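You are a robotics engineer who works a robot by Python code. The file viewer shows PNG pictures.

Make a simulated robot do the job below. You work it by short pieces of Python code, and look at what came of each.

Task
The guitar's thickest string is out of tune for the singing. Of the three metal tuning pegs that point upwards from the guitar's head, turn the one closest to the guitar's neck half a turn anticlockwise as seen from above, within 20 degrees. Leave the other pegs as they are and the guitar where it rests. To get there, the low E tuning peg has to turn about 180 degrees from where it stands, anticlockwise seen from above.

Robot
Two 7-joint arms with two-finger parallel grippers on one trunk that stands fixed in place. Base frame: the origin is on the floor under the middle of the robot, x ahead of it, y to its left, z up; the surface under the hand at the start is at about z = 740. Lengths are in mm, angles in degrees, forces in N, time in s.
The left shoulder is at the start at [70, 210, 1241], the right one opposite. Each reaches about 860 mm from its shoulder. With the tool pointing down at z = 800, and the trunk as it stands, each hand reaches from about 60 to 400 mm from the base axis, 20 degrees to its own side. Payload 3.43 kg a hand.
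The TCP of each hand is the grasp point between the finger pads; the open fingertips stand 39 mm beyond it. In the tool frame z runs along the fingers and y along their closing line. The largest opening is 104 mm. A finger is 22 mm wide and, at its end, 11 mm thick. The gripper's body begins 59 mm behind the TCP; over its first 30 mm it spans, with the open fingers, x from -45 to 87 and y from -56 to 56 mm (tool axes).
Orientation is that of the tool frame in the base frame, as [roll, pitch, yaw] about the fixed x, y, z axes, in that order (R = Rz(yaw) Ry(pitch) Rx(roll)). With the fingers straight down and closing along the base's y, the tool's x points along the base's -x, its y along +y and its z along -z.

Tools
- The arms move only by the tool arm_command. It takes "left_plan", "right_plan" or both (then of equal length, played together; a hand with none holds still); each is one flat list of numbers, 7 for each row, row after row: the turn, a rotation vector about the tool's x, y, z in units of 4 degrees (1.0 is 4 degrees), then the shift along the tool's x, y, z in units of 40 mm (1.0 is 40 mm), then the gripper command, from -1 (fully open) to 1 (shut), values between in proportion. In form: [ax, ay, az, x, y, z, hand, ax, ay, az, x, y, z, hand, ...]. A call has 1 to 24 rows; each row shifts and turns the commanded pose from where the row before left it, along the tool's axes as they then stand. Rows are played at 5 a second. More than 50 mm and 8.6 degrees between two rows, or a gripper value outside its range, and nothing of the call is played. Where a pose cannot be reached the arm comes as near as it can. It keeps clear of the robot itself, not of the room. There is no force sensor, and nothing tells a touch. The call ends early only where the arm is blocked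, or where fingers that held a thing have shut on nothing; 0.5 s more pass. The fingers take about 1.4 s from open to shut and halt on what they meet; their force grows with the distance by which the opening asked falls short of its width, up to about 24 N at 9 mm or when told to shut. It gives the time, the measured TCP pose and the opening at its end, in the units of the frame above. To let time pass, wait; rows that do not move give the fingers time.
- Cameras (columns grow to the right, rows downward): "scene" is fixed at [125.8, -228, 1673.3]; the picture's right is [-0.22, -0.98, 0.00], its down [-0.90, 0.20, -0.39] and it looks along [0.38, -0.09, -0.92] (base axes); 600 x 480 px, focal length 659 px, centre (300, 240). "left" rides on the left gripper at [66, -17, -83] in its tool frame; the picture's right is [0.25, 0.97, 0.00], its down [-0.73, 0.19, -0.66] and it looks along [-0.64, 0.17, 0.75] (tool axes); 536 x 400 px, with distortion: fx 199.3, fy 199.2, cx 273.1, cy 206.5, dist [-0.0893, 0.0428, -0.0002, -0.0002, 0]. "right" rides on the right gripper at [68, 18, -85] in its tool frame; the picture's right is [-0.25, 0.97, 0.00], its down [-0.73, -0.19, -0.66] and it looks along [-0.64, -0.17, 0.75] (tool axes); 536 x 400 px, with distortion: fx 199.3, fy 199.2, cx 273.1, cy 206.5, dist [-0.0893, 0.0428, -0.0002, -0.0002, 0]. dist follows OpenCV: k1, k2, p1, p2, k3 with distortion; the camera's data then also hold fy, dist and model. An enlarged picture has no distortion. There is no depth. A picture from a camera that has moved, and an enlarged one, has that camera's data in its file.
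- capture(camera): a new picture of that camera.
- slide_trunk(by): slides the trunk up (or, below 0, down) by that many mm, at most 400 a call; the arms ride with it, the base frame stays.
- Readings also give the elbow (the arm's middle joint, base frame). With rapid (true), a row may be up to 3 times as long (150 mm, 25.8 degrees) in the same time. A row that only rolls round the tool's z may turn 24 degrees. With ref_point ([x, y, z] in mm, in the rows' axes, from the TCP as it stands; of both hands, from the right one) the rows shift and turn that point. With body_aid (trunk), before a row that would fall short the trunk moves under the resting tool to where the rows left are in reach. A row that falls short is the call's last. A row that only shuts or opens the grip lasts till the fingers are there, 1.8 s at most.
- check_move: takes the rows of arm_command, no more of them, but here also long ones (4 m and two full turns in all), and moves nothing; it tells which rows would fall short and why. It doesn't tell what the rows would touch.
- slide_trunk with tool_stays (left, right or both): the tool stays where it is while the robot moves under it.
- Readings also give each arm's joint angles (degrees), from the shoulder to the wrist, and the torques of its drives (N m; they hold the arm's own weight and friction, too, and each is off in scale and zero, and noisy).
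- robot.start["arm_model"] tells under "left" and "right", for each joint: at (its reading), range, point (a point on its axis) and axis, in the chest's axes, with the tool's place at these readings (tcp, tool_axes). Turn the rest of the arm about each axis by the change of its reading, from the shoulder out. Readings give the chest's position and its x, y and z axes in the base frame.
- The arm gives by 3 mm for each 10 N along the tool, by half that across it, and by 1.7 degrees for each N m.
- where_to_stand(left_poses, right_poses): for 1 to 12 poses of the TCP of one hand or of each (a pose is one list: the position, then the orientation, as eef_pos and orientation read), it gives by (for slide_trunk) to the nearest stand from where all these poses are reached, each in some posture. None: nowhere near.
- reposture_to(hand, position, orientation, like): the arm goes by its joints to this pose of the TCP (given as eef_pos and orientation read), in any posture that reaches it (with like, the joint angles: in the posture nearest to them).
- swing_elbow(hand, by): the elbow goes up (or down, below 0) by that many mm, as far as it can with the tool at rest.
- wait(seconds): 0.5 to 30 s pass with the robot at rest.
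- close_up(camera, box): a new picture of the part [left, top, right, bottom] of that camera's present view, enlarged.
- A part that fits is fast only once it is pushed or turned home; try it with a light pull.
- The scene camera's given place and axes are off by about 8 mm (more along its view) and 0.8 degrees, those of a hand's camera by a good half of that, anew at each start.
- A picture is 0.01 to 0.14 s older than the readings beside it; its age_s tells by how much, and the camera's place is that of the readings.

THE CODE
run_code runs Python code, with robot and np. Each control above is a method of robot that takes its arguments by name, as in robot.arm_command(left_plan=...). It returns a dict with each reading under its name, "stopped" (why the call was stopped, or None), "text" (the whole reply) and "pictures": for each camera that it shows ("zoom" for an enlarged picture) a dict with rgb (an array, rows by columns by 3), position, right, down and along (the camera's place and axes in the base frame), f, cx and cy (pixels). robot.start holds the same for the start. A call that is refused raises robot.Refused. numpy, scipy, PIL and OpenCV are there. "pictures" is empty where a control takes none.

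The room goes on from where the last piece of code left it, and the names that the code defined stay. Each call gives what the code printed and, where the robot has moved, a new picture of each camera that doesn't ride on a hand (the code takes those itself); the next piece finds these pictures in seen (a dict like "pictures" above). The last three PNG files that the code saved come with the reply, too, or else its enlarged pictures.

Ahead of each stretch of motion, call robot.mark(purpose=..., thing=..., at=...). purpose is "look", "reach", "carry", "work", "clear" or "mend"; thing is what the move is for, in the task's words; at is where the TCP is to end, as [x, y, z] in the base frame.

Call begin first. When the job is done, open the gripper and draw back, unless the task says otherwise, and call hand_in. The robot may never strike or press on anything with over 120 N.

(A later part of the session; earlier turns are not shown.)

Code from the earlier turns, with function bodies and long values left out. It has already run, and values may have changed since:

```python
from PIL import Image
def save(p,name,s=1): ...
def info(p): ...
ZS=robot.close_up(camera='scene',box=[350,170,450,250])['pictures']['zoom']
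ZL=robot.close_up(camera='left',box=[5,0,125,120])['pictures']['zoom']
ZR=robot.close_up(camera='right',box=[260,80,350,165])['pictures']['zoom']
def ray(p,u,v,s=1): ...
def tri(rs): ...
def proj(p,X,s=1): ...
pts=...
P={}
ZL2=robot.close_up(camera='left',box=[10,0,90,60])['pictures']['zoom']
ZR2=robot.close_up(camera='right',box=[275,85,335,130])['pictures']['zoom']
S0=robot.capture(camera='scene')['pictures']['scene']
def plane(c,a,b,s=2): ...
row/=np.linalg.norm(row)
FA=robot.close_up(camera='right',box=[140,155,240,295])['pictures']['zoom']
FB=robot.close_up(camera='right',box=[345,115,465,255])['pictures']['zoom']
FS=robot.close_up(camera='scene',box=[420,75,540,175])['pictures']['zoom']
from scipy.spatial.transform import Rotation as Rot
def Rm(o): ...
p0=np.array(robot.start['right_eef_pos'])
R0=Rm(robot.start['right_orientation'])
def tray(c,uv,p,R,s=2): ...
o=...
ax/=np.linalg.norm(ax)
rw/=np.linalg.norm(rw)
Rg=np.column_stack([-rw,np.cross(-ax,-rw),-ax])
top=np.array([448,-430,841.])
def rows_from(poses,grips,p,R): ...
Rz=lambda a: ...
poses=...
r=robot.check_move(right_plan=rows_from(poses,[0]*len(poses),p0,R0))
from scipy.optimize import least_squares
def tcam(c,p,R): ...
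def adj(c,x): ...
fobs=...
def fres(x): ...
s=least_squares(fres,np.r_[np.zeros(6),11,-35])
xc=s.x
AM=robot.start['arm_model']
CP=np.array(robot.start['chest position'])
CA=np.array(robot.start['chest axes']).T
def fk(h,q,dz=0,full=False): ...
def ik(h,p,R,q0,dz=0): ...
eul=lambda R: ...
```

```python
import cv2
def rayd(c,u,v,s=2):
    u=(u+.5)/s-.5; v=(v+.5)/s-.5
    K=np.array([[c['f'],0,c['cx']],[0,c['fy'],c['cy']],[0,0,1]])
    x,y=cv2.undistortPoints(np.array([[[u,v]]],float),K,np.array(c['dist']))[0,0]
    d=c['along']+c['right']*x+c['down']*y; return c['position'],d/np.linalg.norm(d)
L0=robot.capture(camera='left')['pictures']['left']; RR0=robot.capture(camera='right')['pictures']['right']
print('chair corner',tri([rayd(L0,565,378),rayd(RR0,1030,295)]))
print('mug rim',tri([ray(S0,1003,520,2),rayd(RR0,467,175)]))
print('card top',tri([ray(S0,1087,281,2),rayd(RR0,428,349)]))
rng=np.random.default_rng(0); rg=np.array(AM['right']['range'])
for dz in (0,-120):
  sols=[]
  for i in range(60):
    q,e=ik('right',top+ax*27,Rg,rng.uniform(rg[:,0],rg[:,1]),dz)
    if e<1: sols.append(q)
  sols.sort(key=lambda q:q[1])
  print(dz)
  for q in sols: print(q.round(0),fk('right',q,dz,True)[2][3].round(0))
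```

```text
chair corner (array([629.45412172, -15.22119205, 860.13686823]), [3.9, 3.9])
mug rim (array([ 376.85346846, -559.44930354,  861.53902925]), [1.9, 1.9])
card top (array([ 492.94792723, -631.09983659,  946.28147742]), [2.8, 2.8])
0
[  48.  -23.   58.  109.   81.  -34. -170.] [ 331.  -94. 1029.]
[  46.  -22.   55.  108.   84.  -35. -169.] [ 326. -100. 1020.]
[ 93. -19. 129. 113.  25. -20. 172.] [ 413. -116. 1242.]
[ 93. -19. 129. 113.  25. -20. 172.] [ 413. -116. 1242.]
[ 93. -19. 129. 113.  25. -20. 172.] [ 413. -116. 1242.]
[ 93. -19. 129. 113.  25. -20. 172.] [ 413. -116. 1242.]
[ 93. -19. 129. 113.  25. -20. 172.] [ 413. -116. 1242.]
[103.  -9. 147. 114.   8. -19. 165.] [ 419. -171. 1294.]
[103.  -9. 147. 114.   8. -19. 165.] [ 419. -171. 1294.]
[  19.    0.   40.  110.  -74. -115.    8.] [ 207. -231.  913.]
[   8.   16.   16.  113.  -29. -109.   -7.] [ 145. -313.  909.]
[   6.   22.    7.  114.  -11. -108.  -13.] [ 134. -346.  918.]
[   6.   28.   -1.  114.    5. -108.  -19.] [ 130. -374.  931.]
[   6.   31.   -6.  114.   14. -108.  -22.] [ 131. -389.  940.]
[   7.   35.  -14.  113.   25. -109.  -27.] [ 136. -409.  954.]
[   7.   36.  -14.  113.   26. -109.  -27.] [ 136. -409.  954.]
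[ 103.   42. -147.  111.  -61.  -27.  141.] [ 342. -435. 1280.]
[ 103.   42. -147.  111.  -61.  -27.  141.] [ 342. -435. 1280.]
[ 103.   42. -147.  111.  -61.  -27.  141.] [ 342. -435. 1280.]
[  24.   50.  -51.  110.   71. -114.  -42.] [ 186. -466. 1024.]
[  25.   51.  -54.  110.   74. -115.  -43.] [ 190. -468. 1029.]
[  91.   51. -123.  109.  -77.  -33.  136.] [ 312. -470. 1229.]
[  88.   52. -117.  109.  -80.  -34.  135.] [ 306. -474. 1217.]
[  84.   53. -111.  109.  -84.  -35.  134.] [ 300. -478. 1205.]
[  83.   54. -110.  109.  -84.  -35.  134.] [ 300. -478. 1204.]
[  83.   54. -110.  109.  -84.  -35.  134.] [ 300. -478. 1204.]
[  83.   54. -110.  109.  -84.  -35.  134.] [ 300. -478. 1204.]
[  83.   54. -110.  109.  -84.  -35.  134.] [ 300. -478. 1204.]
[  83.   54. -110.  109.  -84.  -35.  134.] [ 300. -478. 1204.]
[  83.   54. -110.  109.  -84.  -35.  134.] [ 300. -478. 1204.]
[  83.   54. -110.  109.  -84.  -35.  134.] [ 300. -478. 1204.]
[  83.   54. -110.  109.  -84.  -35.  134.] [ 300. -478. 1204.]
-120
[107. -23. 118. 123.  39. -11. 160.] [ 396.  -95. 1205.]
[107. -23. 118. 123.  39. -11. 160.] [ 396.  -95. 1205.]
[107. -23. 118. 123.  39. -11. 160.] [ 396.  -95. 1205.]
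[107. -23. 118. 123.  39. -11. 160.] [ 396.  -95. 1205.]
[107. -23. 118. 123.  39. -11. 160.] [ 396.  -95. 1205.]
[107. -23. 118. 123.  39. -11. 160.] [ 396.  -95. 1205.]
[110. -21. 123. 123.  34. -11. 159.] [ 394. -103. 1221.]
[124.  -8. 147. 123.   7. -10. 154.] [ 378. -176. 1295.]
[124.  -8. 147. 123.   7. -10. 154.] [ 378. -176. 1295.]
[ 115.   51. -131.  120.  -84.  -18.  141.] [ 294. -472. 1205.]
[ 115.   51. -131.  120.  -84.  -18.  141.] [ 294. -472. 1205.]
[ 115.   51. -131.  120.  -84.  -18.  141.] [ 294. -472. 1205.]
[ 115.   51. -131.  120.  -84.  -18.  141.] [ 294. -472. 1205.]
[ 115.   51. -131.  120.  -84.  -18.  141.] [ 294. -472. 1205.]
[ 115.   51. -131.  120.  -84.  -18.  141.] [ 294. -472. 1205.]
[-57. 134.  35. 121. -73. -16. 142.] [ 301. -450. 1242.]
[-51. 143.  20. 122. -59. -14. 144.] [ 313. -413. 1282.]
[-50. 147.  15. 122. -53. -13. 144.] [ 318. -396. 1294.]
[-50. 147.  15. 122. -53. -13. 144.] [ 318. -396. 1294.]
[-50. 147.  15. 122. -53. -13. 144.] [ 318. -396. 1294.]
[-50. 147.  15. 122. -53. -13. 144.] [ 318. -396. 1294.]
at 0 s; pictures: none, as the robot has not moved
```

```python
pre=top+ax*(39+35)
robot.mark(purpose='reach',thing='low E tuning peg',at=[float(v) for v in pre.round()])
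r1=robot.slide_trunk(by=-120); print(r1['text'])
p1=np.array(r1['right_eef_pos']); R1=Rm(r1['right_orientation'])
r=robot.check_move(right_plan=rows_from(poses,[0]*len(poses),p1,R1)); print(r['text'])
C1=robot.capture(camera='right')['pictures']['right']; save(C1,'r1.png',2)
def projd(c,X):
    d=np.array(X)-c['position']; v=np.array([[d@c['right'],d@c['down'],d@c['along']]])
    K=np.array([[c['f'],0,c['cx']],[0,c['fy'],c['cy']],[0,0,1]])
    return cv2.projectPoints(v,np.zeros(3),np.zeros(3),K,np.array(c['dist']))[0][0,0]
def boxof(c,Xs,m=10):
    U=np.array([projd(c,X) for X in Xs]); a=U.min(0)-m; b=U.max(0)+m
    return [int(max(0,a[0])),int(max(0,a[1])),int(min(536,b[0])),int(min(400,b[1]))]
b=boxof(C1,list(P.values()),18); print(b)
ZR1=robot.close_up(camera='right',box=b)['pictures']['zoom']; save(ZR1,'zr1.png',2)
```

```text
t: 2.1
left_eef_pos: [437.2, -86.1, 1023.7]
left_orientation: [179.9, -0.2, 180.0]
left_opening: 104.3
left_joint angles: [137.6, -9.1, -119.4, 94.4, -47.4, 43.9, -161.9]
left_joint torques: [16.05, 6.71, 4.37, -4.28, 0.15, -0.21, -0.06]
left_elbow: [317.6, 129.4, 1369.9]
right_eef_pos: [396.3, -495.3, 1055.8]
right_orientation: [179.8, -0.1, -179.9]
right_opening: 103.9
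right_joint angles: [-13.0, 132.0, 7.3, 98.5, -73.0, 38.7, 112.2]
right_joint torques: [9.89, 12.44, 4.73, -3.47, 0.08, 0.0, 0.07]
right_elbow: [153.8, -471.8, 1349.1]
trunk travel left (down, up): [-616.0, 324.0]
chest position: [3.8, -2.4, 1120.8]
chest axes: [[1.0, 0.0, -0.0029], [0.0, 1.0, 0.0022], [0.0029, -0.0022, 1.0]]
every row is in reach
[275, 108, 360, 196]
at 2 s; pictures: scene, r1.png, zr1.png
```

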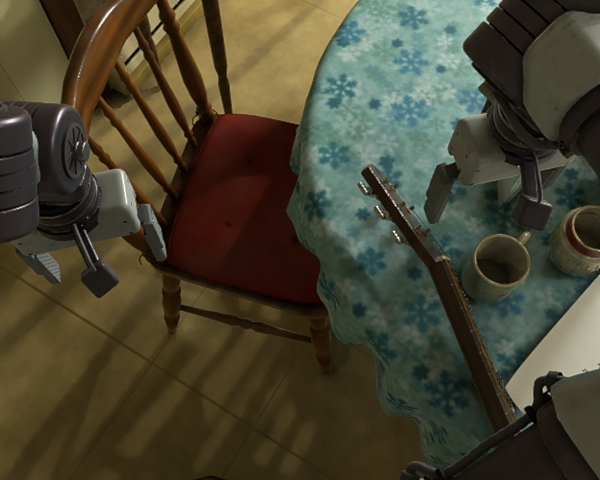

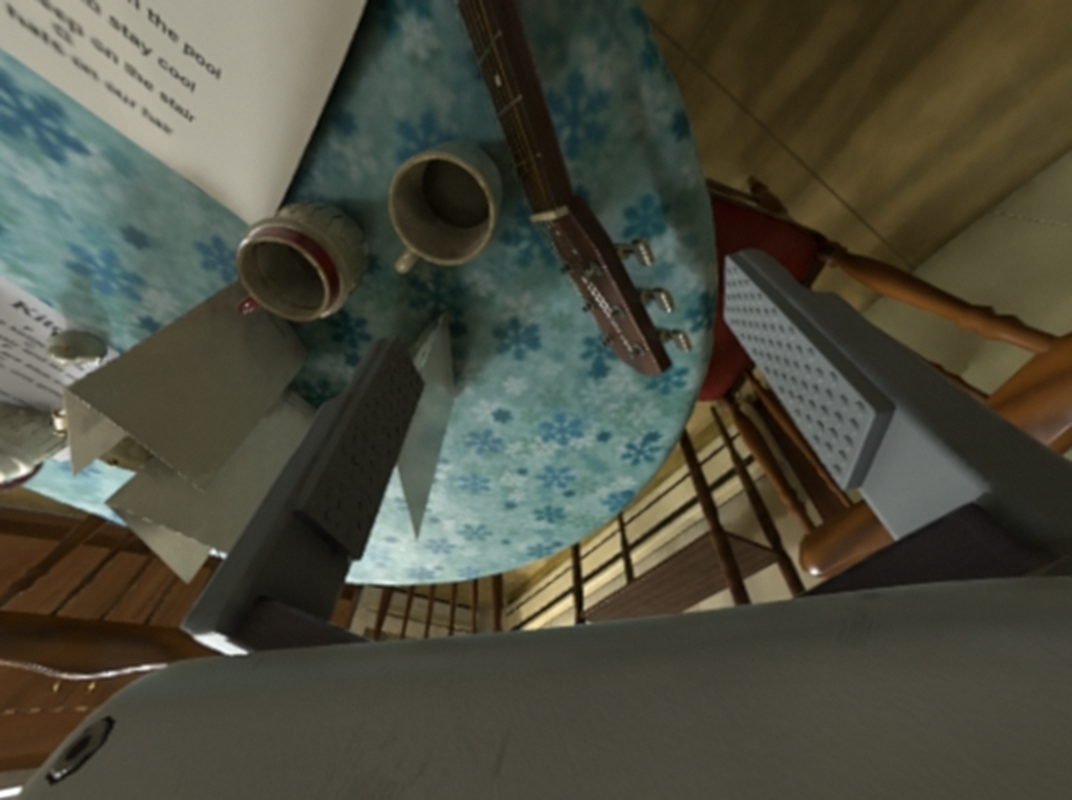

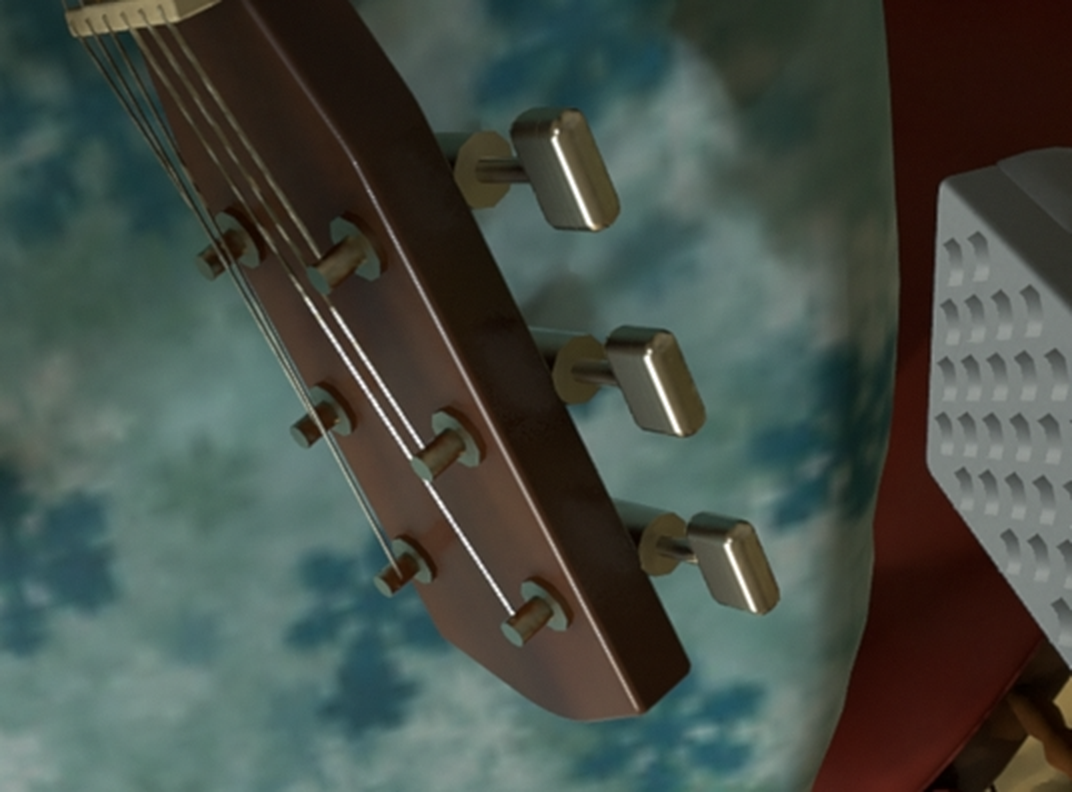

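```python
def bcam(c,p,R,x):
    d=adj(tcam(c,p,R),x); d['position']=p+R@d['position']
    for k in('right','down','along'): d[k]=R@d[k]
    return d
o1={'E':(592,168),'A':(679,382),'D':(754,567),'postE':(318,279),'postA':(423,467),'postD':(513,631)}
for k,uv in o1.items():
    for x in (np.zeros(6),xc):
        a=ray(bcam(ZR,p0,R0,x),*pts[k][2],2); b=ray(bcam(ZR1,p1,R1,x),*uv,2); l=ray(ZL,*pts[k][1],2); s=ray(ZS,*pts[k][0],2)
        print(k,tri([a,b])[0].round(1),tri([a,b])[1],tri([a,b,l,s])[0].round(1),tri([a,b,l,s])[1])
```

```text
E [ 441.9 -429.2  847.7] [0.3, 0.3] [ 447.1 -430.   841.5] [3.9, 3.0, 5.5, 5.3]
E [ 450.7 -434.8  832.2] [0.1, 0.1] [ 451.5 -435.7  833.2] [1.4, 1.2, 2.5, 1.9]
A [ 483.3 -417.3  848.5] [0.5, 0.5] [ 488.1 -417.8  843.1] [3.4, 2.1, 4.2, 4.7]
A [ 492.1 -423.   834.5] [0.3, 0.3] [ 492.9 -423.4  834.5] [1.1, 0.7, 1.7, 1.2]
D [ 523.7 -405.7  851. ] [0.7, 0.7] [ 528.7 -405.7  845.6] [2.9, 1.2, 3.0, 3.8]
D [ 532.6 -411.5  838. ] [0.5, 0.5] [ 534.  -411.2  836.6] [1.0, 0.4, 1.2, 0.3]
postE [ 452.9 -475.8  838.1] [0.9, 0.9] [ 462.  -477.2  821.3] [4.7, 2.1, 5.0, 4.1]
postE [ 462.2 -482.2  821.7] [0.9, 0.9] [ 466.1 -482.5  814.5] [2.1, 1.0, 2.5, 0.8]
postA [ 494.6 -463.   837.1] [1.0, 1.0] [ 502.7 -463.9  825.1] [4.0, 1.4, 3.9, 4.0]
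postA [ 503.9 -469.3  822.5] [0.9, 0.9] [ 507.  -469.4  817.9] [1.8, 0.8, 1.9, 0.7]
postD [ 537.1 -450.6  835.7] [0.8, 0.8] [ 543.3 -451.2  828.4] [3.0, 1.0, 2.7, 3.4]
postD [ 546.4 -456.8  822.3] [0.7, 0.7] [ 548.  -456.7  820.7] [1.1, 0.7, 1.2, 0.0]
at 2 s; pictures: none, as the robot has not moved
```

```python
top=np.array([451.3,-435.3,833.]); pre=top+ax*(39+30)
N=9; rv=Rot.from_matrix(R1.T@Rg).as_rotvec(); ctrl=pre+ax*55
ps=[];gs=[]
for i in range(1,N+1):
    u=i/N; t=0.5*u+0.5*(3*u*u-2*u**3)
    ps.append(((1-t)**2*p1+2*t*(1-t)*ctrl+t*t*pre,R1@Rot.from_rotvec(rv*t).as_matrix())); gs.append(-1+1.46*min(1,u*1.3))
plan=rows_from(ps,gs,p1,R1); print(np.round(np.reshape(plan,(-1,7)),2))
c=robot.check_move(right_plan=plan); print(c['text'])
if 'every row' in c['text']:
    robot.mark(purpose='reach',thing='low E tuning peg',at=[float(v) for v in pre.round()])
    r2=robot.arm_command(right_plan=plan); print(r2['text'])
    p2=np.array(r2['right_eef_pos']); R2=Rm(r2['right_orientation']); print(pre,eul(Rg))
    C2=robot.capture(camera='right')['pictures']['right']; save(C2,'r2.png',2)
```

```text
[[ 0.51 -0.13 -0.29 -0.12  0.4   0.41 -0.79]
 [ 0.71 -0.18 -0.4  -0.16  0.51  0.52 -0.58]
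 [ 0.85 -0.22 -0.48 -0.18  0.54  0.56 -0.37]
 [ 0.94 -0.24 -0.53 -0.18  0.5   0.55 -0.16]
 [ 0.97 -0.25 -0.55 -0.16  0.4   0.5   0.05]
 [ 0.94 -0.24 -0.53 -0.13  0.28  0.43  0.27]
 [ 0.85 -0.22 -0.48 -0.08  0.16  0.36  0.46]
 [ 0.71 -0.18 -0.4  -0.04  0.07  0.29  0.46]
 [ 0.51 -0.13 -0.29 -0.01  0.01  0.2   0.46]]
every row is in reach
t: 4.9
left_eef_pos: [437.5, -87.4, 1022.3]
left_orientation: [179.9, -0.2, 180.0]
left_opening: 104.3
left_joint angles: [137.6, -9.2, -119.4, 94.4, -47.4, 43.8, -161.8]
left_joint torques: [16.24, 6.96, 4.46, -3.8, 0.08, -0.13, -0.02]
left_elbow: [317.6, 129.4, 1369.9]
right_eef_pos: [438.0, -404.4, 893.4]
right_orientation: [-151.4, 3.1, -163.1]
right_opening: 28.2
right_joint angles: [-48.6, 140.6, 27.8, 126.3, -68.8, -11.1, 147.1]
right_joint torques: [14.66, 5.81, 3.74, -1.07, -1.2, -0.19, 0.08]
right_elbow: [298.6, -423.2, 1289.9]
right joints allow a turn about the tool's z of: [20.0, -310.0]
trunk travel left (down, up): [-616.0, 324.0]
chest position: [4.0, -2.2, 1119.7]
chest axes: [[1.0, 0.0, -0.0037], [0.0, 1.0, 0.0019], [0.0037, -0.0019, 1.0]]
[ 438.67129501 -404.93590057  893.65918954] [-151.68235632656965, 3.007661214870327, -162.97874759489417]
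at 5 s; pictures: scene, r2.png
```

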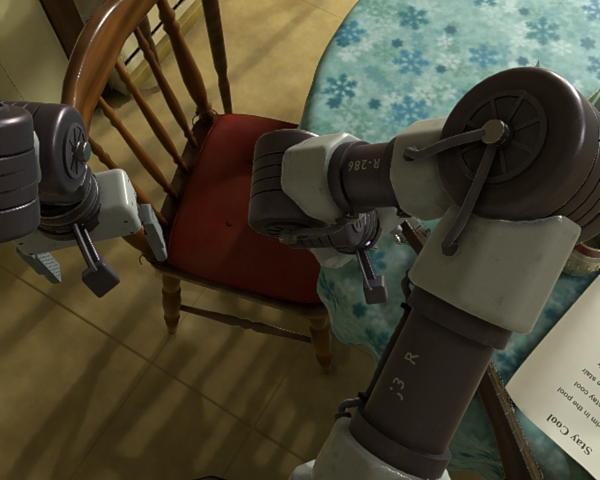

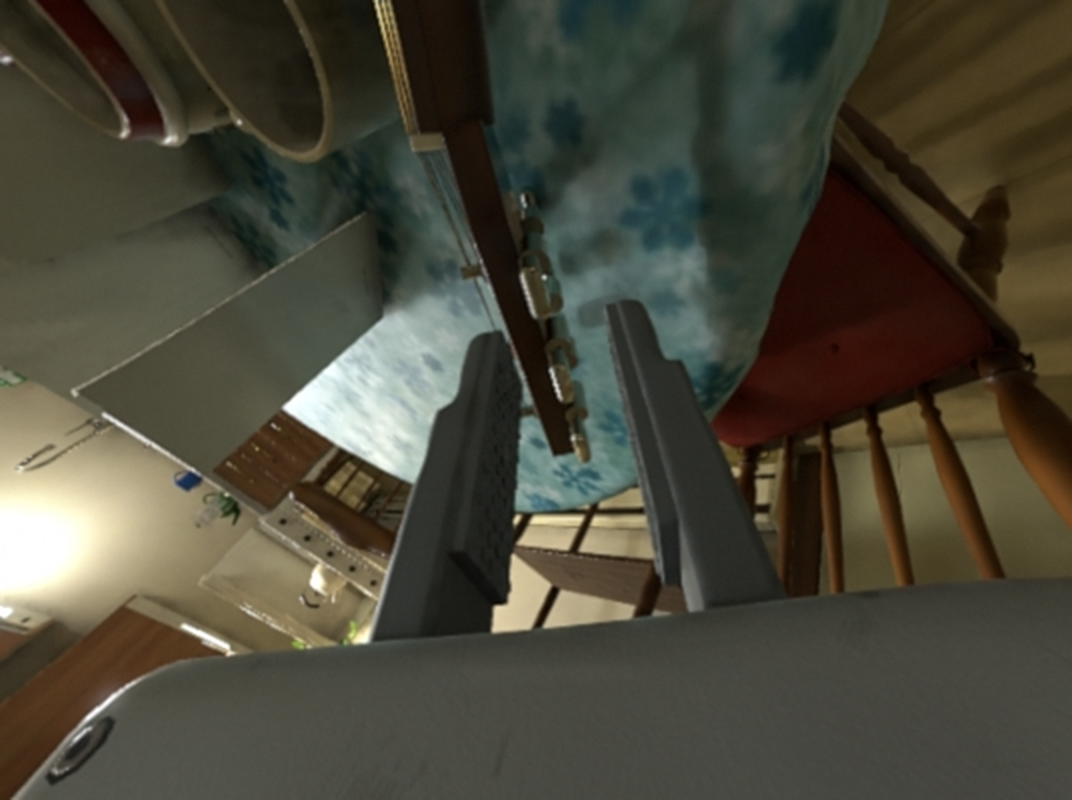

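```python
ZA=robot.close_up(camera='right',box=[220,90,320,170])['pictures']['zoom']; save(ZA,'za.png',2)
ZB=robot.close_up(camera='right',box=[230,145,340,240])['pictures']['zoom']; save(ZB,'zb.png',2)
ZC=robot.close_up(camera='right',box=[215,220,355,320])['pictures']['zoom']; save(ZC,'zc.png',2)
```

```text
at 5 s; pictures: za.png, zb.png, zc.png
```

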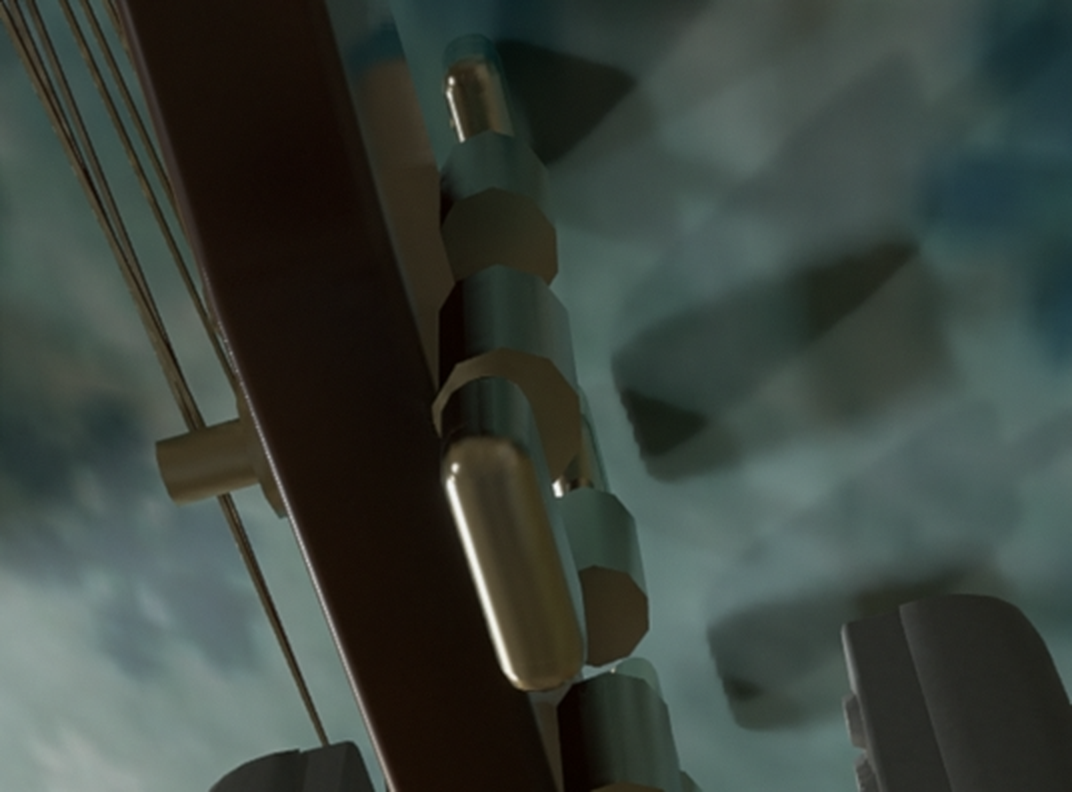

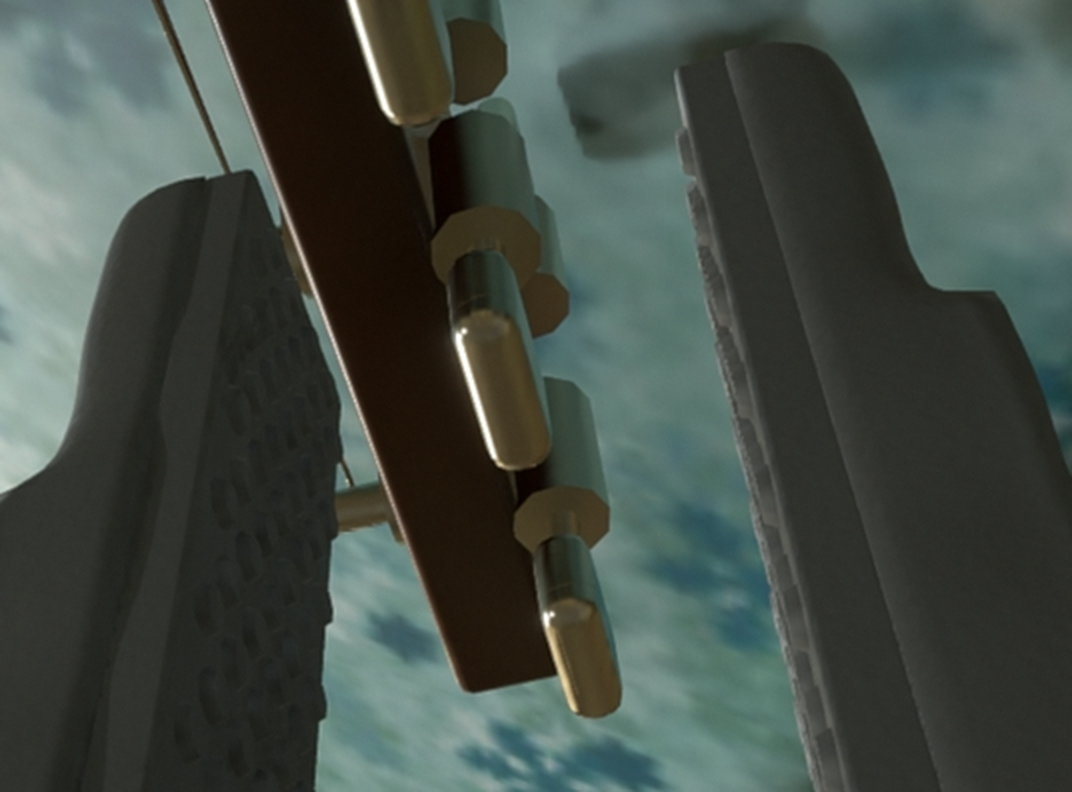

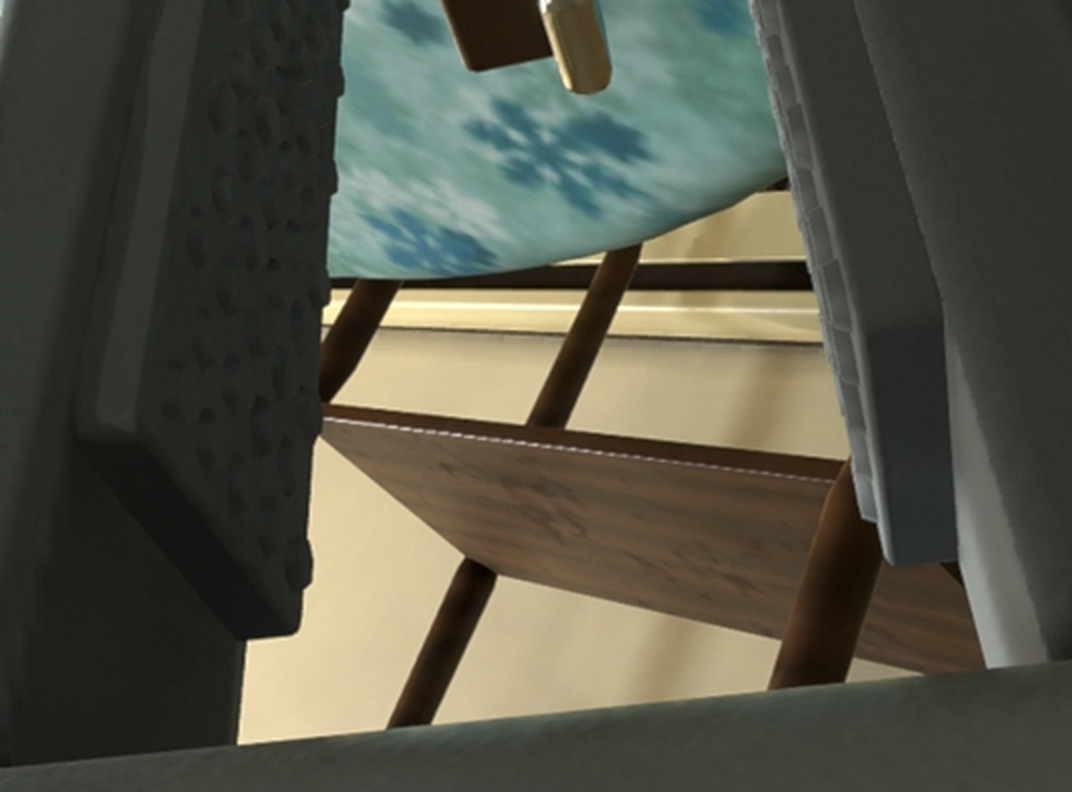

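```python
# finger observations: (cam in tool frame, opening, side, sx, tip?, uv)
FO=[]
for c,sd,L in((FA,-1,[(594,77),(671,211),(314,562),(488,704)]),(FB,1,[(297,81),(287,257),(723,517),(631,733)])):
    for (sx,tp),uv in zip(((1,1),(-1,1),(1,0),(-1,0)),L): FO.append((tcam(c,p0,R0),103.9,sd,sx,tp,uv,2 if (sd>0 or tp) else 6))
for c,sd,sx,tp,uv,sg in((ZB,-1,1,1,(250,171),3),(ZB,-1,-1,1,(336,385),10),(ZC,-1,1,0,(137,432),3),(ZC,-1,-1,0,(299,633),3),(ZB,1,1,1,(677,68),3),(ZC,1,1,0,(868,335),6),(ZC,1,-1,0,(887,563),3)):
    FO.append((tcam(c,p2,R2),28.2,sd,sx,tp,uv,sg))
names=['E','A','D','postE','postD','hE','hA','hD','postA']
OB=[]
for k in ['E','A','D','postE','postA','postD']:
    OB+=[(k,'S',ZS,None,pts[k][0]),(k,'L',ZL,None,pts[k][1]),(k,'R',ZR,(p0,R0),pts[k][2]),(k,'R',ZR1,(p1,R1),o1[k])]
OB+=[('E','R',ZA,(p2,R2),(517,574)),('A','R',ZB,(p2,R2),(504,399)),('D','R',ZB,(p2,R2),(583,665)),('postE','R',ZA,(p2,R2),(165,473)),
('hE','R',ZR2,(p0,R0),(501,359)),('hE','R',ZR1,(p1,R1),(484,169)),('hE','R',ZA,(p2,R2),(508,420)),
('hA','R',ZR2,(p0,R0),(650,674)),('hA','R',ZR1,(p1,R1),(580,369)),('hA','R',ZB,(p2,R2),(486,252)),
('hD','R',ZR,(p0,R0),(668,565)),('hD','R',ZR1,(p1,R1),(663,544)),('hD','R',ZB,(p2,R2),(562,521))]
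def res(x):
    xr,xl,xs=x[:6],x[6:12],x[12:18]; w,zb,b,zt=x[18:22]; X=dict(zip(names,x[22:].reshape(-1,3))); out=[]
    for c,op,sd,sx,tp,uv,sg in FO:
        out+=list((proj(adj(c,xr),(sx*w,sd*(op/2+b),zt if tp else zb),2)-uv)/sg)
    for k,t,c,pr,uv in OB:
        cc=bcam(c,*pr,xr) if t=='R' else adj(c,xl if t=='L' else xs)
        out+=list((proj(cc,X[k],2)-uv)/4)
    return np.r_[out,xr[:3]/5,xr[3:]/.5,xl[:3]/5,xl[3:]/.5,xs[:3]/9,xs[3:]/.8,(w-11)/1,(b-.7)/1,(zt-39)/.5]
x0=np.r_[xc[:6],np.zeros(12),10.5,-30,.7,39,np.concatenate([P.get(k,P['A']) for k in names])]
s=least_squares(res,x0); x=s.x; np.set_printoptions(suppress=True,linewidth=150)
print(x[:18].reshape(3,6).round(2),x[18:22].round(2)); X=dict(zip(names,x[22:].reshape(-1,3)))
print(s.fun[:2*len(FO)].round(1)); print(s.fun[2*len(FO):-21].round(1))
for k in names: print(k,X[k].round(1),(R2.T@(X[k]-p2)).round(1))
for k in 'EAD':
    d=X[k]-X['h'+k]; print(np.linalg.norm(d).round(1),(d/np.linalg.norm(d)).round(3))
xr=x[:6]; xl=x[6:12]; xs=x[12:18]
```

```text
[[ 0.99 -0.71  1.08 -0.66  0.37  3.63]
 [-5.33  0.32  8.78 -0.26 -0.02 -1.42]
 [-2.89  8.17  6.27  0.73 -0.46 -3.36]] [ 11.24 -41.12   3.24  38.91]
[  7.1  24.6  10.4  20.6   1.8  21.3   2.4  18.3 -17.1   2.7  -8.    1.2  10.6  30.4  19.   33.6  -6.2  -8.   -0.8  -2.6  -5.4 -29.5  -2.7 -28.9
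 -12.3 -16.4  -9.5 -22.3  -3.4 -39.2]
[-1.6  0.6  1.1 -0.2 -3.5 -0.5 -1.6 -3.  -0.5 -0.4 -0.6  1.1 -2.4 -0.   0.5 -2.   1.  -0.6 -1.2  1.9 -1.4  0.3  2.  -1.5  1.   0.6  0.5 -2.4 -3.2
  1.  -0.1 -2.2 -0.3 -0.4 -0.  -0.5 -2.1  1.2  1.4 -1.2  0.5  0.2  0.1  0.5 -1.4  0.8  1.7 -0.8 -0.5  2.2  0.2  0.5  0.9 -0.5  1.5  2.7 -4.5 -1.2
  1.1 -3.3  1.4  3.2 -3.2  0.1  1.7 -2.1  1.1  1.9 -2.   1.   1.4 -1.   0.1  0.2]
E [ 439.6 -434.8  847. ] [ 9.8 -4.  54.5]
A [ 481.3 -424.9  849.5] [-33.1  -6.4  55.6]
D [ 522.9 -415.1  851.7] [-75.7  -8.7  57. ]
postE [ 451.  -481.5  829.3] [ 13.4 -37.7  92.9]
postD [ 534.6 -460.4  834.4] [-72.8 -41.5  94.4]
hE [ 443.4 -447.6  822.5] [11.2 -4.  82.4]
hA [ 485.2 -437.3  826.3] [-31.9  -6.7  82.1]
hD [ 527.  -427.8  829.3] [-74.8  -9.7  83. ]
postA [ 492.8 -470.5  832.9] [-29.9 -39.7  92.5]
27.9 [-0.137  0.457  0.879]
26.6 [-0.146  0.465  0.873]
26.0 [-0.16   0.487  0.859]
at 5 s; pictures: none, as the robot has not moved
```

```python
for c,p,R in((FA,p0,R0),(ZR1,p1,R1),(ZB,p2,R2),(ZC,p2,R2)):
    t=tcam(c,p,R); print(t['position'].round(1),t['right'].round(4),t['along'].round(4),c['f'],c['cx'],c['cy'])
for c,op,sd,sx,tp,uv,sg in FO:
    o,d=ray(c,*uv,2); print(op,sd,sx,tp,'slope x/z',(d[0]/d[2]).round(4),'y/z',(d[1]/d[2]).round(4),(o+d*(sx*11-o[0])/d[0]).round(1))
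```

```text
[ 66.8  18.1 -85.4] [-0.2532  0.9674  0.0003] [-0.6355 -0.1665  0.7539] 541.1 501.4 144.7
[ 67.9  17.7 -84.8] [-0.2538  0.9672  0.0007] [-0.6349 -0.1671  0.7542] 863.7 69.1 441.1
[ 66.6  18.8 -84.5] [-0.2545  0.967   0.    ] [-0.6352 -0.1672  0.754 ] 816.2 217.9 256.4
[ 66.6  18.8 -84.5] [-0.2545  0.967   0.    ] [-0.6352 -0.1672  0.754 ] 737.5 221.6 -45.1
103.9 -1 1 1 slope x/z -0.4487 y/z -0.5605 [ 11.  -51.6  39. ]
103.9 -1 -1 1 slope x/z -0.6294 y/z -0.5609 [-11.  -51.2  38.2]
103.9 -1 1 0 slope x/z -1.1175 y/z -1.4113 [ 11.  -52.4 -35.5]
103.9 -1 -1 0 slope x/z -1.5807 y/z -1.3935 [-11.  -50.5 -36.2]
103.9 1 1 1 slope x/z -0.448 y/z 0.3535 [11.  62.2 39.2]
103.9 1 -1 1 slope x/z -0.6292 y/z 0.3511 [-11.   61.5  38.3]
103.9 1 1 0 slope x/z -1.1321 y/z 0.8845 [ 11.   61.7 -36.1]
103.9 1 -1 0 slope x/z -1.5736 y/z 0.8776 [-11.   61.5 -36. ]
28.2 -1 1 1 slope x/z -0.5083 y/z -0.2661 [ 11.  -10.3  24.8]
28.2 -1 -1 1 slope x/z -0.6979 y/z -0.2626 [-11.  -10.4  26.7]
28.2 -1 1 0 slope x/z -1.6104 y/z -0.836 [ 11.  -10.1 -50. ]
28.2 -1 -1 0 slope x/z -2.2384 y/z -0.8239 [-11.   -9.8 -49.8]
28.2 1 1 1 slope x/z -0.5077 y/z 0.0297 [11.  22.  24.9]
28.2 1 1 0 slope x/z -1.6256 y/z 0.0986 [ 11.   22.1 -50.3]
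28.2 1 -1 0 slope x/z -2.232 y/z 0.083 [-11.   21.6 -49.7]
at 5 s; pictures: none, as the robot has not moved
```

```python
print(ZR['position'],ZR1['position'],ZA['position'])
CN=np.array([67.6,18.1,-84.9]); t0=tcam(FA,p0,R0)
CRs=[np.column_stack([tcam(c,p,R)[k] for k in('right','down','along')]) for c,p,R in((FA,p0,R0),(ZR1,p1,R1),(ZB,p2,R2))]
CR=Rot.from_matrix(np.array(CRs)).mean().as_matrix()
def pose_of(c):
    R=Rot.from_matrix(np.column_stack([c[k] for k in('right','down','along')])).as_matrix()@CR.T
    return c['position']-R@CN,R
def fixc(c):
    d=dict(c); d['position']=CN; d['right'],d['down'],d['along']=CR.T; return d
FO=[(fixc(f[0]),)+tuple(f[1:]) for f in FO]
def res(x):
    xr,xl,xs=x[:6],x[6:12],x[12:18]; w,zb,b,zt,k_=x[18:23]; X=dict(zip(names,x[23:].reshape(-1,3))); out=[]
    for c,op,sd,sx,tp,uv,sg in FO:
        out+=list((proj(adj(c,xr),(sx*w,sd*(op/2+b),(zt if tp else zb)-k_*(103.9-op)),2)-uv)/sg)
    for k,t,c,pr,uv in OB:
        cc=bcam(c,*pose_of(c),xr) if t=='R' else adj(c,xl if t=='L' else xs)
        out+=list((proj(cc,X[k],2)-uv)/4)
    return np.r_[out,xr[:3]/5,xr[3:]/.5,xl[:3]/5,xl[3:]/.5,xs[:3]/9,xs[3:]/.8,(w-11)/1,(b-.7)/1,(zt-39)/.5]
x0=np.r_[xc[:6],np.zeros(12),10.5,-30,.7,39,.18,np.concatenate([P.get(k,P['A']) for k in names])]
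s=least_squares(res,x0); x=s.x
print(x[:18].reshape(3,6).round(2),x[18:23].round(3)); X=dict(zip(names,x[23:].reshape(-1,3)))
print(s.fun[:2*len(FO)].round(1)); print(s.fun[2*len(FO):-21].round(1))
pc,Rc=pose_of(ZA); print(pc,eul(Rc))
for k in names: print(k,X[k].round(1),(Rc.T@(X[k]-pc)).round(1))
for k in 'EAD':
    d=X[k]-X['h'+k]; print(np.linalg.norm(d).round(1),(d/np.linalg.norm(d)).round(3))
xr=x[:6]; xl=x[6:12]; xs=x[12:18]
cov=np.linalg.inv(s.jac.T@s.jac); print(np.sqrt(np.diag(Rc.T@cov[23:26,23:26]@Rc)))
```

```text
[ 330.3 -477.1 1259.8] [ 328.5 -478.  1140.8] [ 354.5 -370.3  954.9]
[[-4.6  -5.99  8.32  0.05 -0.36 -0.03]
 [-3.42 -1.61  6.27 -0.41  0.28 -0.16]
 [ 4.81  4.25 -5.44 -0.22 -0.02 -0.84]] [ 10.456 -30.639   0.914  38.856   0.181]
[-0.1 -0.4  0.2 -0.7  1.7  0.5 -0.6 -0.1 -0.3  0.1  0.8 -0.6 -0.7 -0.2  0.6  0.9  0.5 -0.1  0.2  1.5  0.2 -0.8 -1.4  0.1 -0.3  0.6 -1.6 -1.1  1.1
  0.9]
[-1.1 -0.1 -0.2 -0.2 -0.7 -0.4  0.4  1.  -0.5  0.1 -0.5  0.2 -0.6 -0.3  1.1  1.1  0.4  0.3  0.1  0.6 -0.5 -0.2  1.5  0.9  0.5 -0.6 -0.2 -0.6 -0.9
  0.   1.4  0.3  0.1  0.   0.3 -0.2 -1.2 -0.1  1.1  0.3  0.5  0.3  0.5  0.3 -0.8 -0.4  1.1  0.8 -0.4 -0.5 -0.3 -0.8 -0.2 -0.6  0.5 -0.3 -1.9 -1.
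  1.4  0.4  0.4  0.7 -1.4 -0.5  1.4  0.6  0.4  0.3 -0.9 -0.1  1.1  0.5 -0.1 -0.4]
[ 438.9315865  -403.75092904  892.78943288] [-151.42055461686374, 3.127394640037239, -163.13382126945766]
E [ 446.8 -436.4  845.9] [ 4.5 -7.1 57. ]
A [ 487.3 -424.5  847.6] [-37.7  -7.1  57.7]
D [ 527.7 -412.7  849.2] [-79.9  -7.1  58.6]
postE [ 460.3 -481.9  829.4] [  5.7 -40.9  94.3]
postD [ 540.9 -457.2  834.1] [-78.7 -40.7  94. ]
hE [ 451.7 -450.   821.3] [ 5.1 -8.  85.5]
hA [ 492.1 -437.3  824.3] [-37.4  -8.   84.7]
hD [ 532.4 -425.   827. ] [-79.6  -8.1  84.3]
postA [ 500.5 -469.5  831.7] [-36.5 -40.7  94.1]
28.5 [-0.17   0.478  0.862]
27.0 [-0.18   0.475  0.861]
25.8 [-0.18   0.478  0.86 ]
[0.49750285 0.28025261 0.91886275]
at 5 s; pictures: none, as the robot has not moved
```

```python
from scipy.spatial import ConvexHull
from scipy.ndimage import map_coordinates, gaussian_filter
from PIL import ImageDraw
g=np.random.default_rng(1).normal(size=(1,3))
ii=np.arange(400)+.5; ph=np.arccos(1-2*ii/400); th=np.pi*(1+5**.5)*ii; SP=np.c_[np.cos(th)*np.sin(ph),np.sin(th)*np.sin(ph),np.cos(ph)]
COR=np.array([[a,b,c] for a in(-1,1) for b in(-1,1) for c in(-1,1)])
def projN(p,Xs,s=2):
    d=Xs-p['position']; z=d@p['along']
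    return np.c_[(p['cx']+p['f']*(d@p['right'])/z+.5)*s-.5,(p['cy']+p['f']*(d@p['down'])/z+.5)*s-.5]
def button(m,i):
    F=Rg@Rot.from_rotvec(m[3:6],degrees=True).as_matrix(); W,T,H,r,sp,dh=m[6:12]
    c=np.array([-sp*i,0,H/2+dh*i]); loc=(c+COR*(np.array([W,T,H])/2-r))[:,None]+r*SP[None]
    return m[:3]+loc.reshape(-1,3)@F.T
def onax(m,i,d):
    F=Rg@Rot.from_rotvec(m[3:6],degrees=True).as_matrix(); return m[:3]+F@np.array([-m[10]*i,0,d+m[11]*i])
cams={'ZS':adj(ZS,xs),'ZL2':adj(ZL2,xl),'ZR2':bcam(ZR2,*pose_of(ZR2),xr),'ZR1':bcam(ZR1,*pose_of(ZR1),xr),'ZA':bcam(ZA,*pose_of(ZA),xr),'ZB':bcam(ZB,*pose_of(ZB),xr)}
CT={('ZR2',0):[(533,287),(560,257),(612,243),(631,253),(660,322),(689,397),(680,420),(650,434),(602,434),(587,422),(560,355)],
('ZR2',1):[(680,612),(703,591),(760,587),(777,597),(827,718),(818,743),(792,755),(738,751),(726,738)],
('ZR1',0):[(511,130),(532,110),(572,107),(584,117),(620,206),(612,224),(590,232),(556,228),(546,218)],
('ZR1',1):[(605,343),(622,326),(662,327),(674,337),(706,415),(700,432),(682,437),(644,430),(636,421)],
('ZR1',2):[(687,527),(700,513),(740,519),(750,527),(779,595),(774,610),(760,615),(723,603),(715,594)],
('ZA',0):[(441,420),(455,390),(490,376),(522,393),(552,492),(586,640),(572,679),(535,691),(505,675),(472,575),(442,480)],
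('ZB',1):[(448,285),(458,258),(482,250),(508,262),(551,430),(545,460),(520,470),(495,460),(452,338)],
('ZB',2):[(533,560),(541,540),(562,534),(583,541),(622,685),(617,709),(597,717),(576,710),(543,625)],
('ZL2',0):[(333,278),(352,261),(415,281),(528,475),(518,493),(475,491),(443,475),(388,375)],
('ZS',0):[(481,757),(510,729),(556,744),(633,866),(612,896),(580,892),(558,878)],
('ZS',1):[(280,462),(310,432),(355,447),(433,572),(405,600),(372,591),(355,578)],
('ZS',2):[(87,175),(116,146),(160,161),(237,283),(208,311),(177,302),(162,290)]}
PO=[('ZR2',0,0,(501,359)),('ZR1',0,0,(484,169)),('ZA',0,0,(508,420)),('ZR2',1,0,(650,674)),('ZR1',1,0,(580,369)),('ZB',1,0,(486,252)),('ZR1',2,0,(663,544)),('ZB',2,0,(562,521)),('ZA',0,1,(499,243)),('ZL2',0,2,(617,437))]
grp={'ZS':0,'ZL2':1,'ZR2':2,'ZR1':3}
def camk(k,m):
    if k not in grp: return cams[k]
    return adj(cams[k],m[15+6*grp[k]:21+6*grp[k]])
def mres(m):
    out=[]
    for (k,i),L in CT.items():
        E=ConvexHull(projN(camk(k,m),button(m,i))).equations
        out+=list((np.array(L)@E[:,:2].T+E[:,2]).max(1)/1.5)
    for k,i,j,uv in PO: out+=list((proj(camk(k,m),onax(m,i,m[12+j]),2)-uv)/3)
    return np.r_[out,m[15:]/np.array([5]*3+[.5]*3+[3]*3+[.4]*3+([1]*3+[.12]*3)*2)]
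m0=np.r_[X['E'],0,0,0,23,8,15,3,42,.5,27,65,100,np.zeros(24)]
s=least_squares(mres,m0,diff_step=None,loss='soft_l1'); m=s.x
print(m[:15].round(2)); print(m[15:].reshape(4,6).round(2)); print(np.sqrt(np.mean(s.fun**2)), s.fun[-44:-24].round(1))
F=Rg@Rot.from_rotvec(m[3:6],degrees=True).as_matrix(); print(F.round(3),eul(F)); print((Rc.T@(m[:3]-pc)).round(2),Rot.from_matrix(Rc.T@F).as_rotvec(degrees=True).round(2))
cov=np.linalg.inv(s.jac.T@s.jac); print(np.sqrt(np.diag(Rc.T@cov[:3,:3]@Rc)).round(2),np.sqrt(np.diag(cov))[3:15].round(2))
for k in('ZR1','ZA'):
    c=camk(k,m); im=Image.fromarray(c['rgb']); im=im.resize((im.width*2,im.height*2),Image.LANCZOS); d=ImageDraw.Draw(im)
    for i in range(3):
        U=projN(c,button(m,i)); V=U[ConvexHull(U).vertices]; d.polygon([tuple(v) for v in V],outline='red')
        d.line([tuple(proj(c,onax(m,i,0),2)),tuple(proj(c,onax(m,i,110),2))],fill='yellow')
    im.save('ov_'+k+'.png')
```

```text
[ 445.69 -435.08  848.19    2.55    1.21    0.1    20.81    6.78   14.94    2.99   42.07    0.04   28.59   78.18  104.28]
[[ 3.2   0.43 -5.1  -0.02  0.06 -0.19]
 [-1.02  2.11  4.81  0.07  0.18  0.1 ]
 [-0.93 -0.28  0.31 -0.01  0.05  0.01]
 [ 0.15  1.39 -0.33  0.03  0.02 -0.02]]
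0.8030047945696976 [ 2.3 -0.   1.6  0.5  0.   2.8 -0.1 -0.  -0.2  0.3  0.2 -0.5 -1.7 -0.3 -0.2 -3.3 -0.3  0.   0.  -0.1]
[[-0.959 -0.224  0.173]
 [-0.281  0.829 -0.483]
 [-0.035 -0.512 -0.858]] [-149.1645843211982, 2.0041760386985605, -163.66607379241066]
[ 5.05 -6.81 54.26] [ 2.28  1.24 -0.09]
[0.31 0.11 0.68] [0.2  0.29 0.06 0.2  0.11 0.29 0.2  0.18 0.25 0.46 1.62 4.71]
at 5 s; pictures: ov_ZR1.png, ov_ZA.png
```

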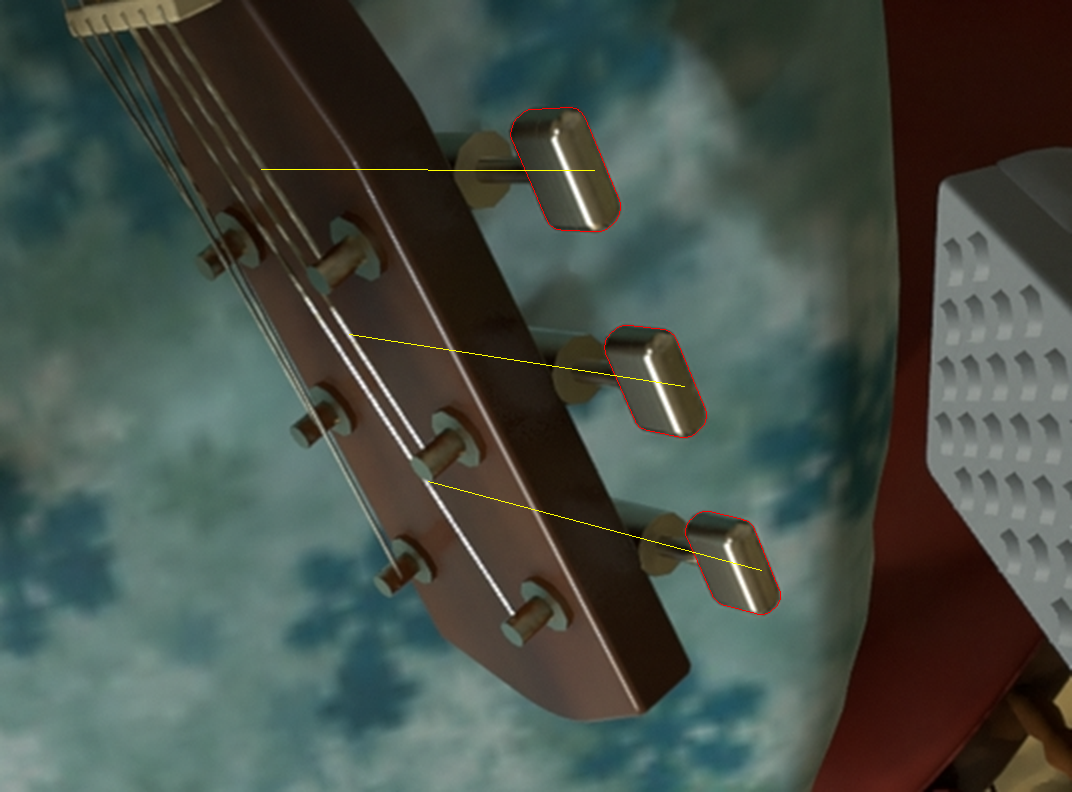

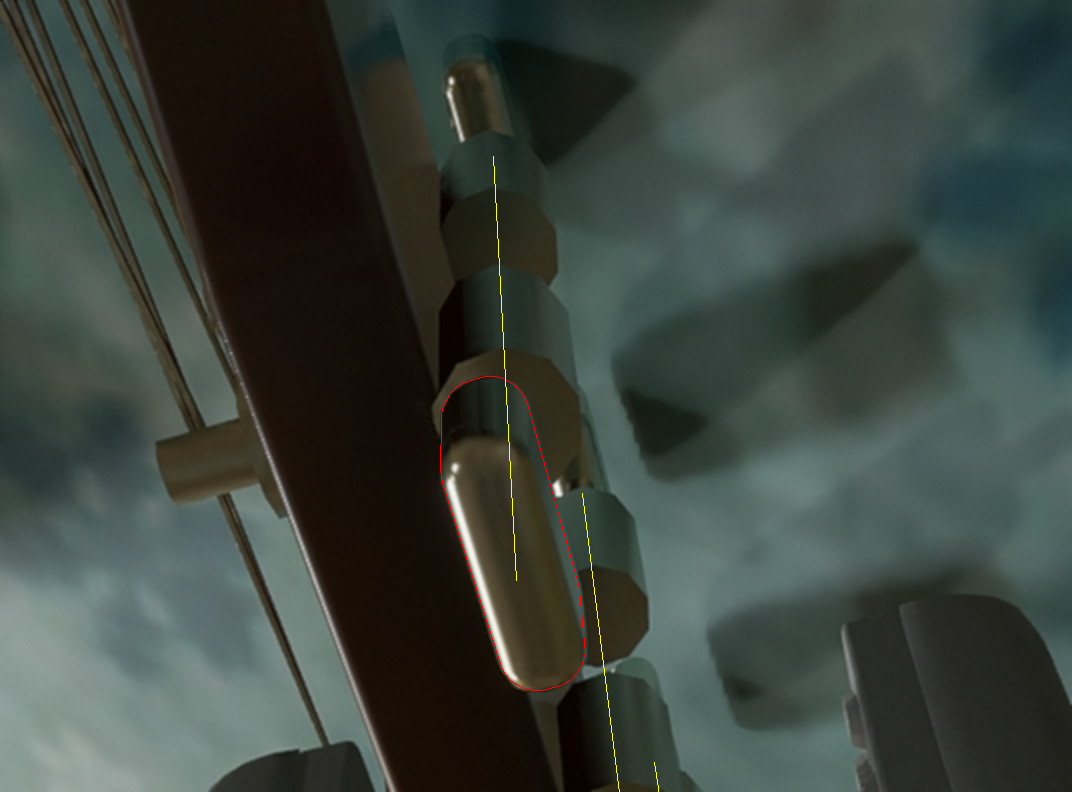

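```python
def hit(k,uv,y):
    o,d=ray(camk(k,m),*uv,2); o=F.T@(o-m[:3]); d=F.T@d; return (o+d*(y-o[1])/d[1]).round(1)
for y in(-6.5,-7.5):
  for k,uv in(('ZR1',(435,135)),('ZR1',(472,208)),('ZR1',(528,328)),('ZR2',(433,315)),('ZR2',(485,420)),('ZA',(435,385)),('ZA',(528,695))): print(k,hit(k,uv,y))
```

```text
ZR1 [11.3 -6.5 28.5]
ZR1 [-2.9 -6.5 27.6]
ZR1 [-27.8  -6.5  27.6]
ZR2 [ 9.6 -6.5 28.6]
ZR2 [-3.7 -6.5 27.9]
ZA [ 0.2 -6.5 42.6]
ZA [-31.   -6.5  40.3]
ZR1 [11.9 -7.5 26.7]
ZR1 [-2.1 -7.5 25.8]
ZR1 [-26.9  -7.5  25.8]
ZR2 [10.  -7.5 26.9]
ZR2 [-3.2 -7.5 26.1]
ZA [-2.7 -7.5 51.1]
ZA [-35.5  -7.5  48.7]
at 5 s; pictures: none, as the robot has not moved
```

```python
gp=m[:3]-F[:,2]*6.5
d=F.T@(gp-pc); rv=Rot.from_matrix(Rc.T@F).as_rotvec(); ps=[]
for tl,tz in((.35,.17),(.8,.42),(1,.68),(1,.88),(1,1)):
    ps.append((pc+F@(d*[tl,tl,tz]),Rc@Rot.from_rotvec(rv*tl).as_matrix()))
plan=rows_from(ps,[.6]*5,pc,Rc); print(np.round(np.reshape(plan,(-1,7)),2))
turn=sum([[0,0,-5,0,0,0,1]]*9,[])
c=robot.check_move(right_plan=plan+turn); print(c['text'])
if 'every row' in c['text']:
    robot.mark(purpose='reach',thing='low E tuning peg',at=[float(v) for v in gp.round()])
    r3=robot.arm_command(right_plan=plan); print(r3['text']); print(gp,eul(F))
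    ZD=robot.close_up(camera='right',box=[230,125,340,235])['pictures']['zoom']; save(ZD,'zd.png',2)
    ZE=robot.close_up(camera='right',box=[200,100,380,310])['pictures']['zoom']; save(ZE,'ze.png',2)
    def overlay(z,name,mm=None):
        mm=m if mm is None else mm
        c=bcam(z,*pose_of(z),xr); im=Image.fromarray(c['rgb']); im=im.resize((im.width*2,im.height*2),Image.LANCZOS); d=ImageDraw.Draw(im)
        for i in range(3):
            U=projN(c,button(mm,i)); V=U[ConvexHull(U).vertices]; d.polygon([tuple(v) for v in V],outline='red')
        im.save(name)
    overlay(ZD,'ovd.png'); p3,R3=pose_of(ZD); print(R3.T@(m[:3]-p3))
```

```text
[[ 0.2   0.11 -0.01  0.04 -0.05  0.2   0.6 ]
 [ 0.26  0.14 -0.01  0.05 -0.06  0.3   0.6 ]
 [ 0.11  0.06 -0.    0.02 -0.03  0.31  0.6 ]
 [ 0.    0.    0.    0.   -0.    0.24  0.6 ]
 [ 0.    0.    0.   -0.    0.    0.14  0.6 ]]
every row is in reach
t: 6.3
left_eef_pos: [437.5, -87.2, 1022.2]
left_orientation: [179.9, -0.2, 180.0]
left_opening: 104.3
left_joint angles: [137.6, -9.2, -119.3, 94.5, -47.4, 43.8, -161.7]
left_joint torques: [16.32, 7.09, 4.46, -4.12, 0.06, -0.09, -0.05]
left_elbow: [317.6, 129.4, 1369.9]
right_eef_pos: [443.7, -433.3, 854.8]
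right_orientation: [-149.4, 1.8, -163.2]
right_opening: 21.3
right_joint angles: [-55.0, 139.4, 25.1, 120.8, -66.3, -16.5, 143.1]
right_joint torques: [15.25, 4.84, 3.29, -0.95, -1.05, -0.35, 0.01]
right_elbow: [314.1, -429.9, 1258.3]
right joints allow a turn about the tool's z of: [30.0, -310.0]
trunk travel left (down, up): [-616.0, 324.0]
chest position: [4.1, -2.2, 1119.7]
chest axes: [[1.0, 0.0, -0.0037], [0.0, 1.0, 0.0019], [0.0037, -0.0019, 1.0]]
[ 444.565831   -431.93652164  853.76903033] [-149.1645843211982, 2.0041760386985605, -163.66607379241066]
[0.92561387 2.97075386 7.55708017]
at 6 s; pictures: scene, zd.png, ze.png, ovd.png
```

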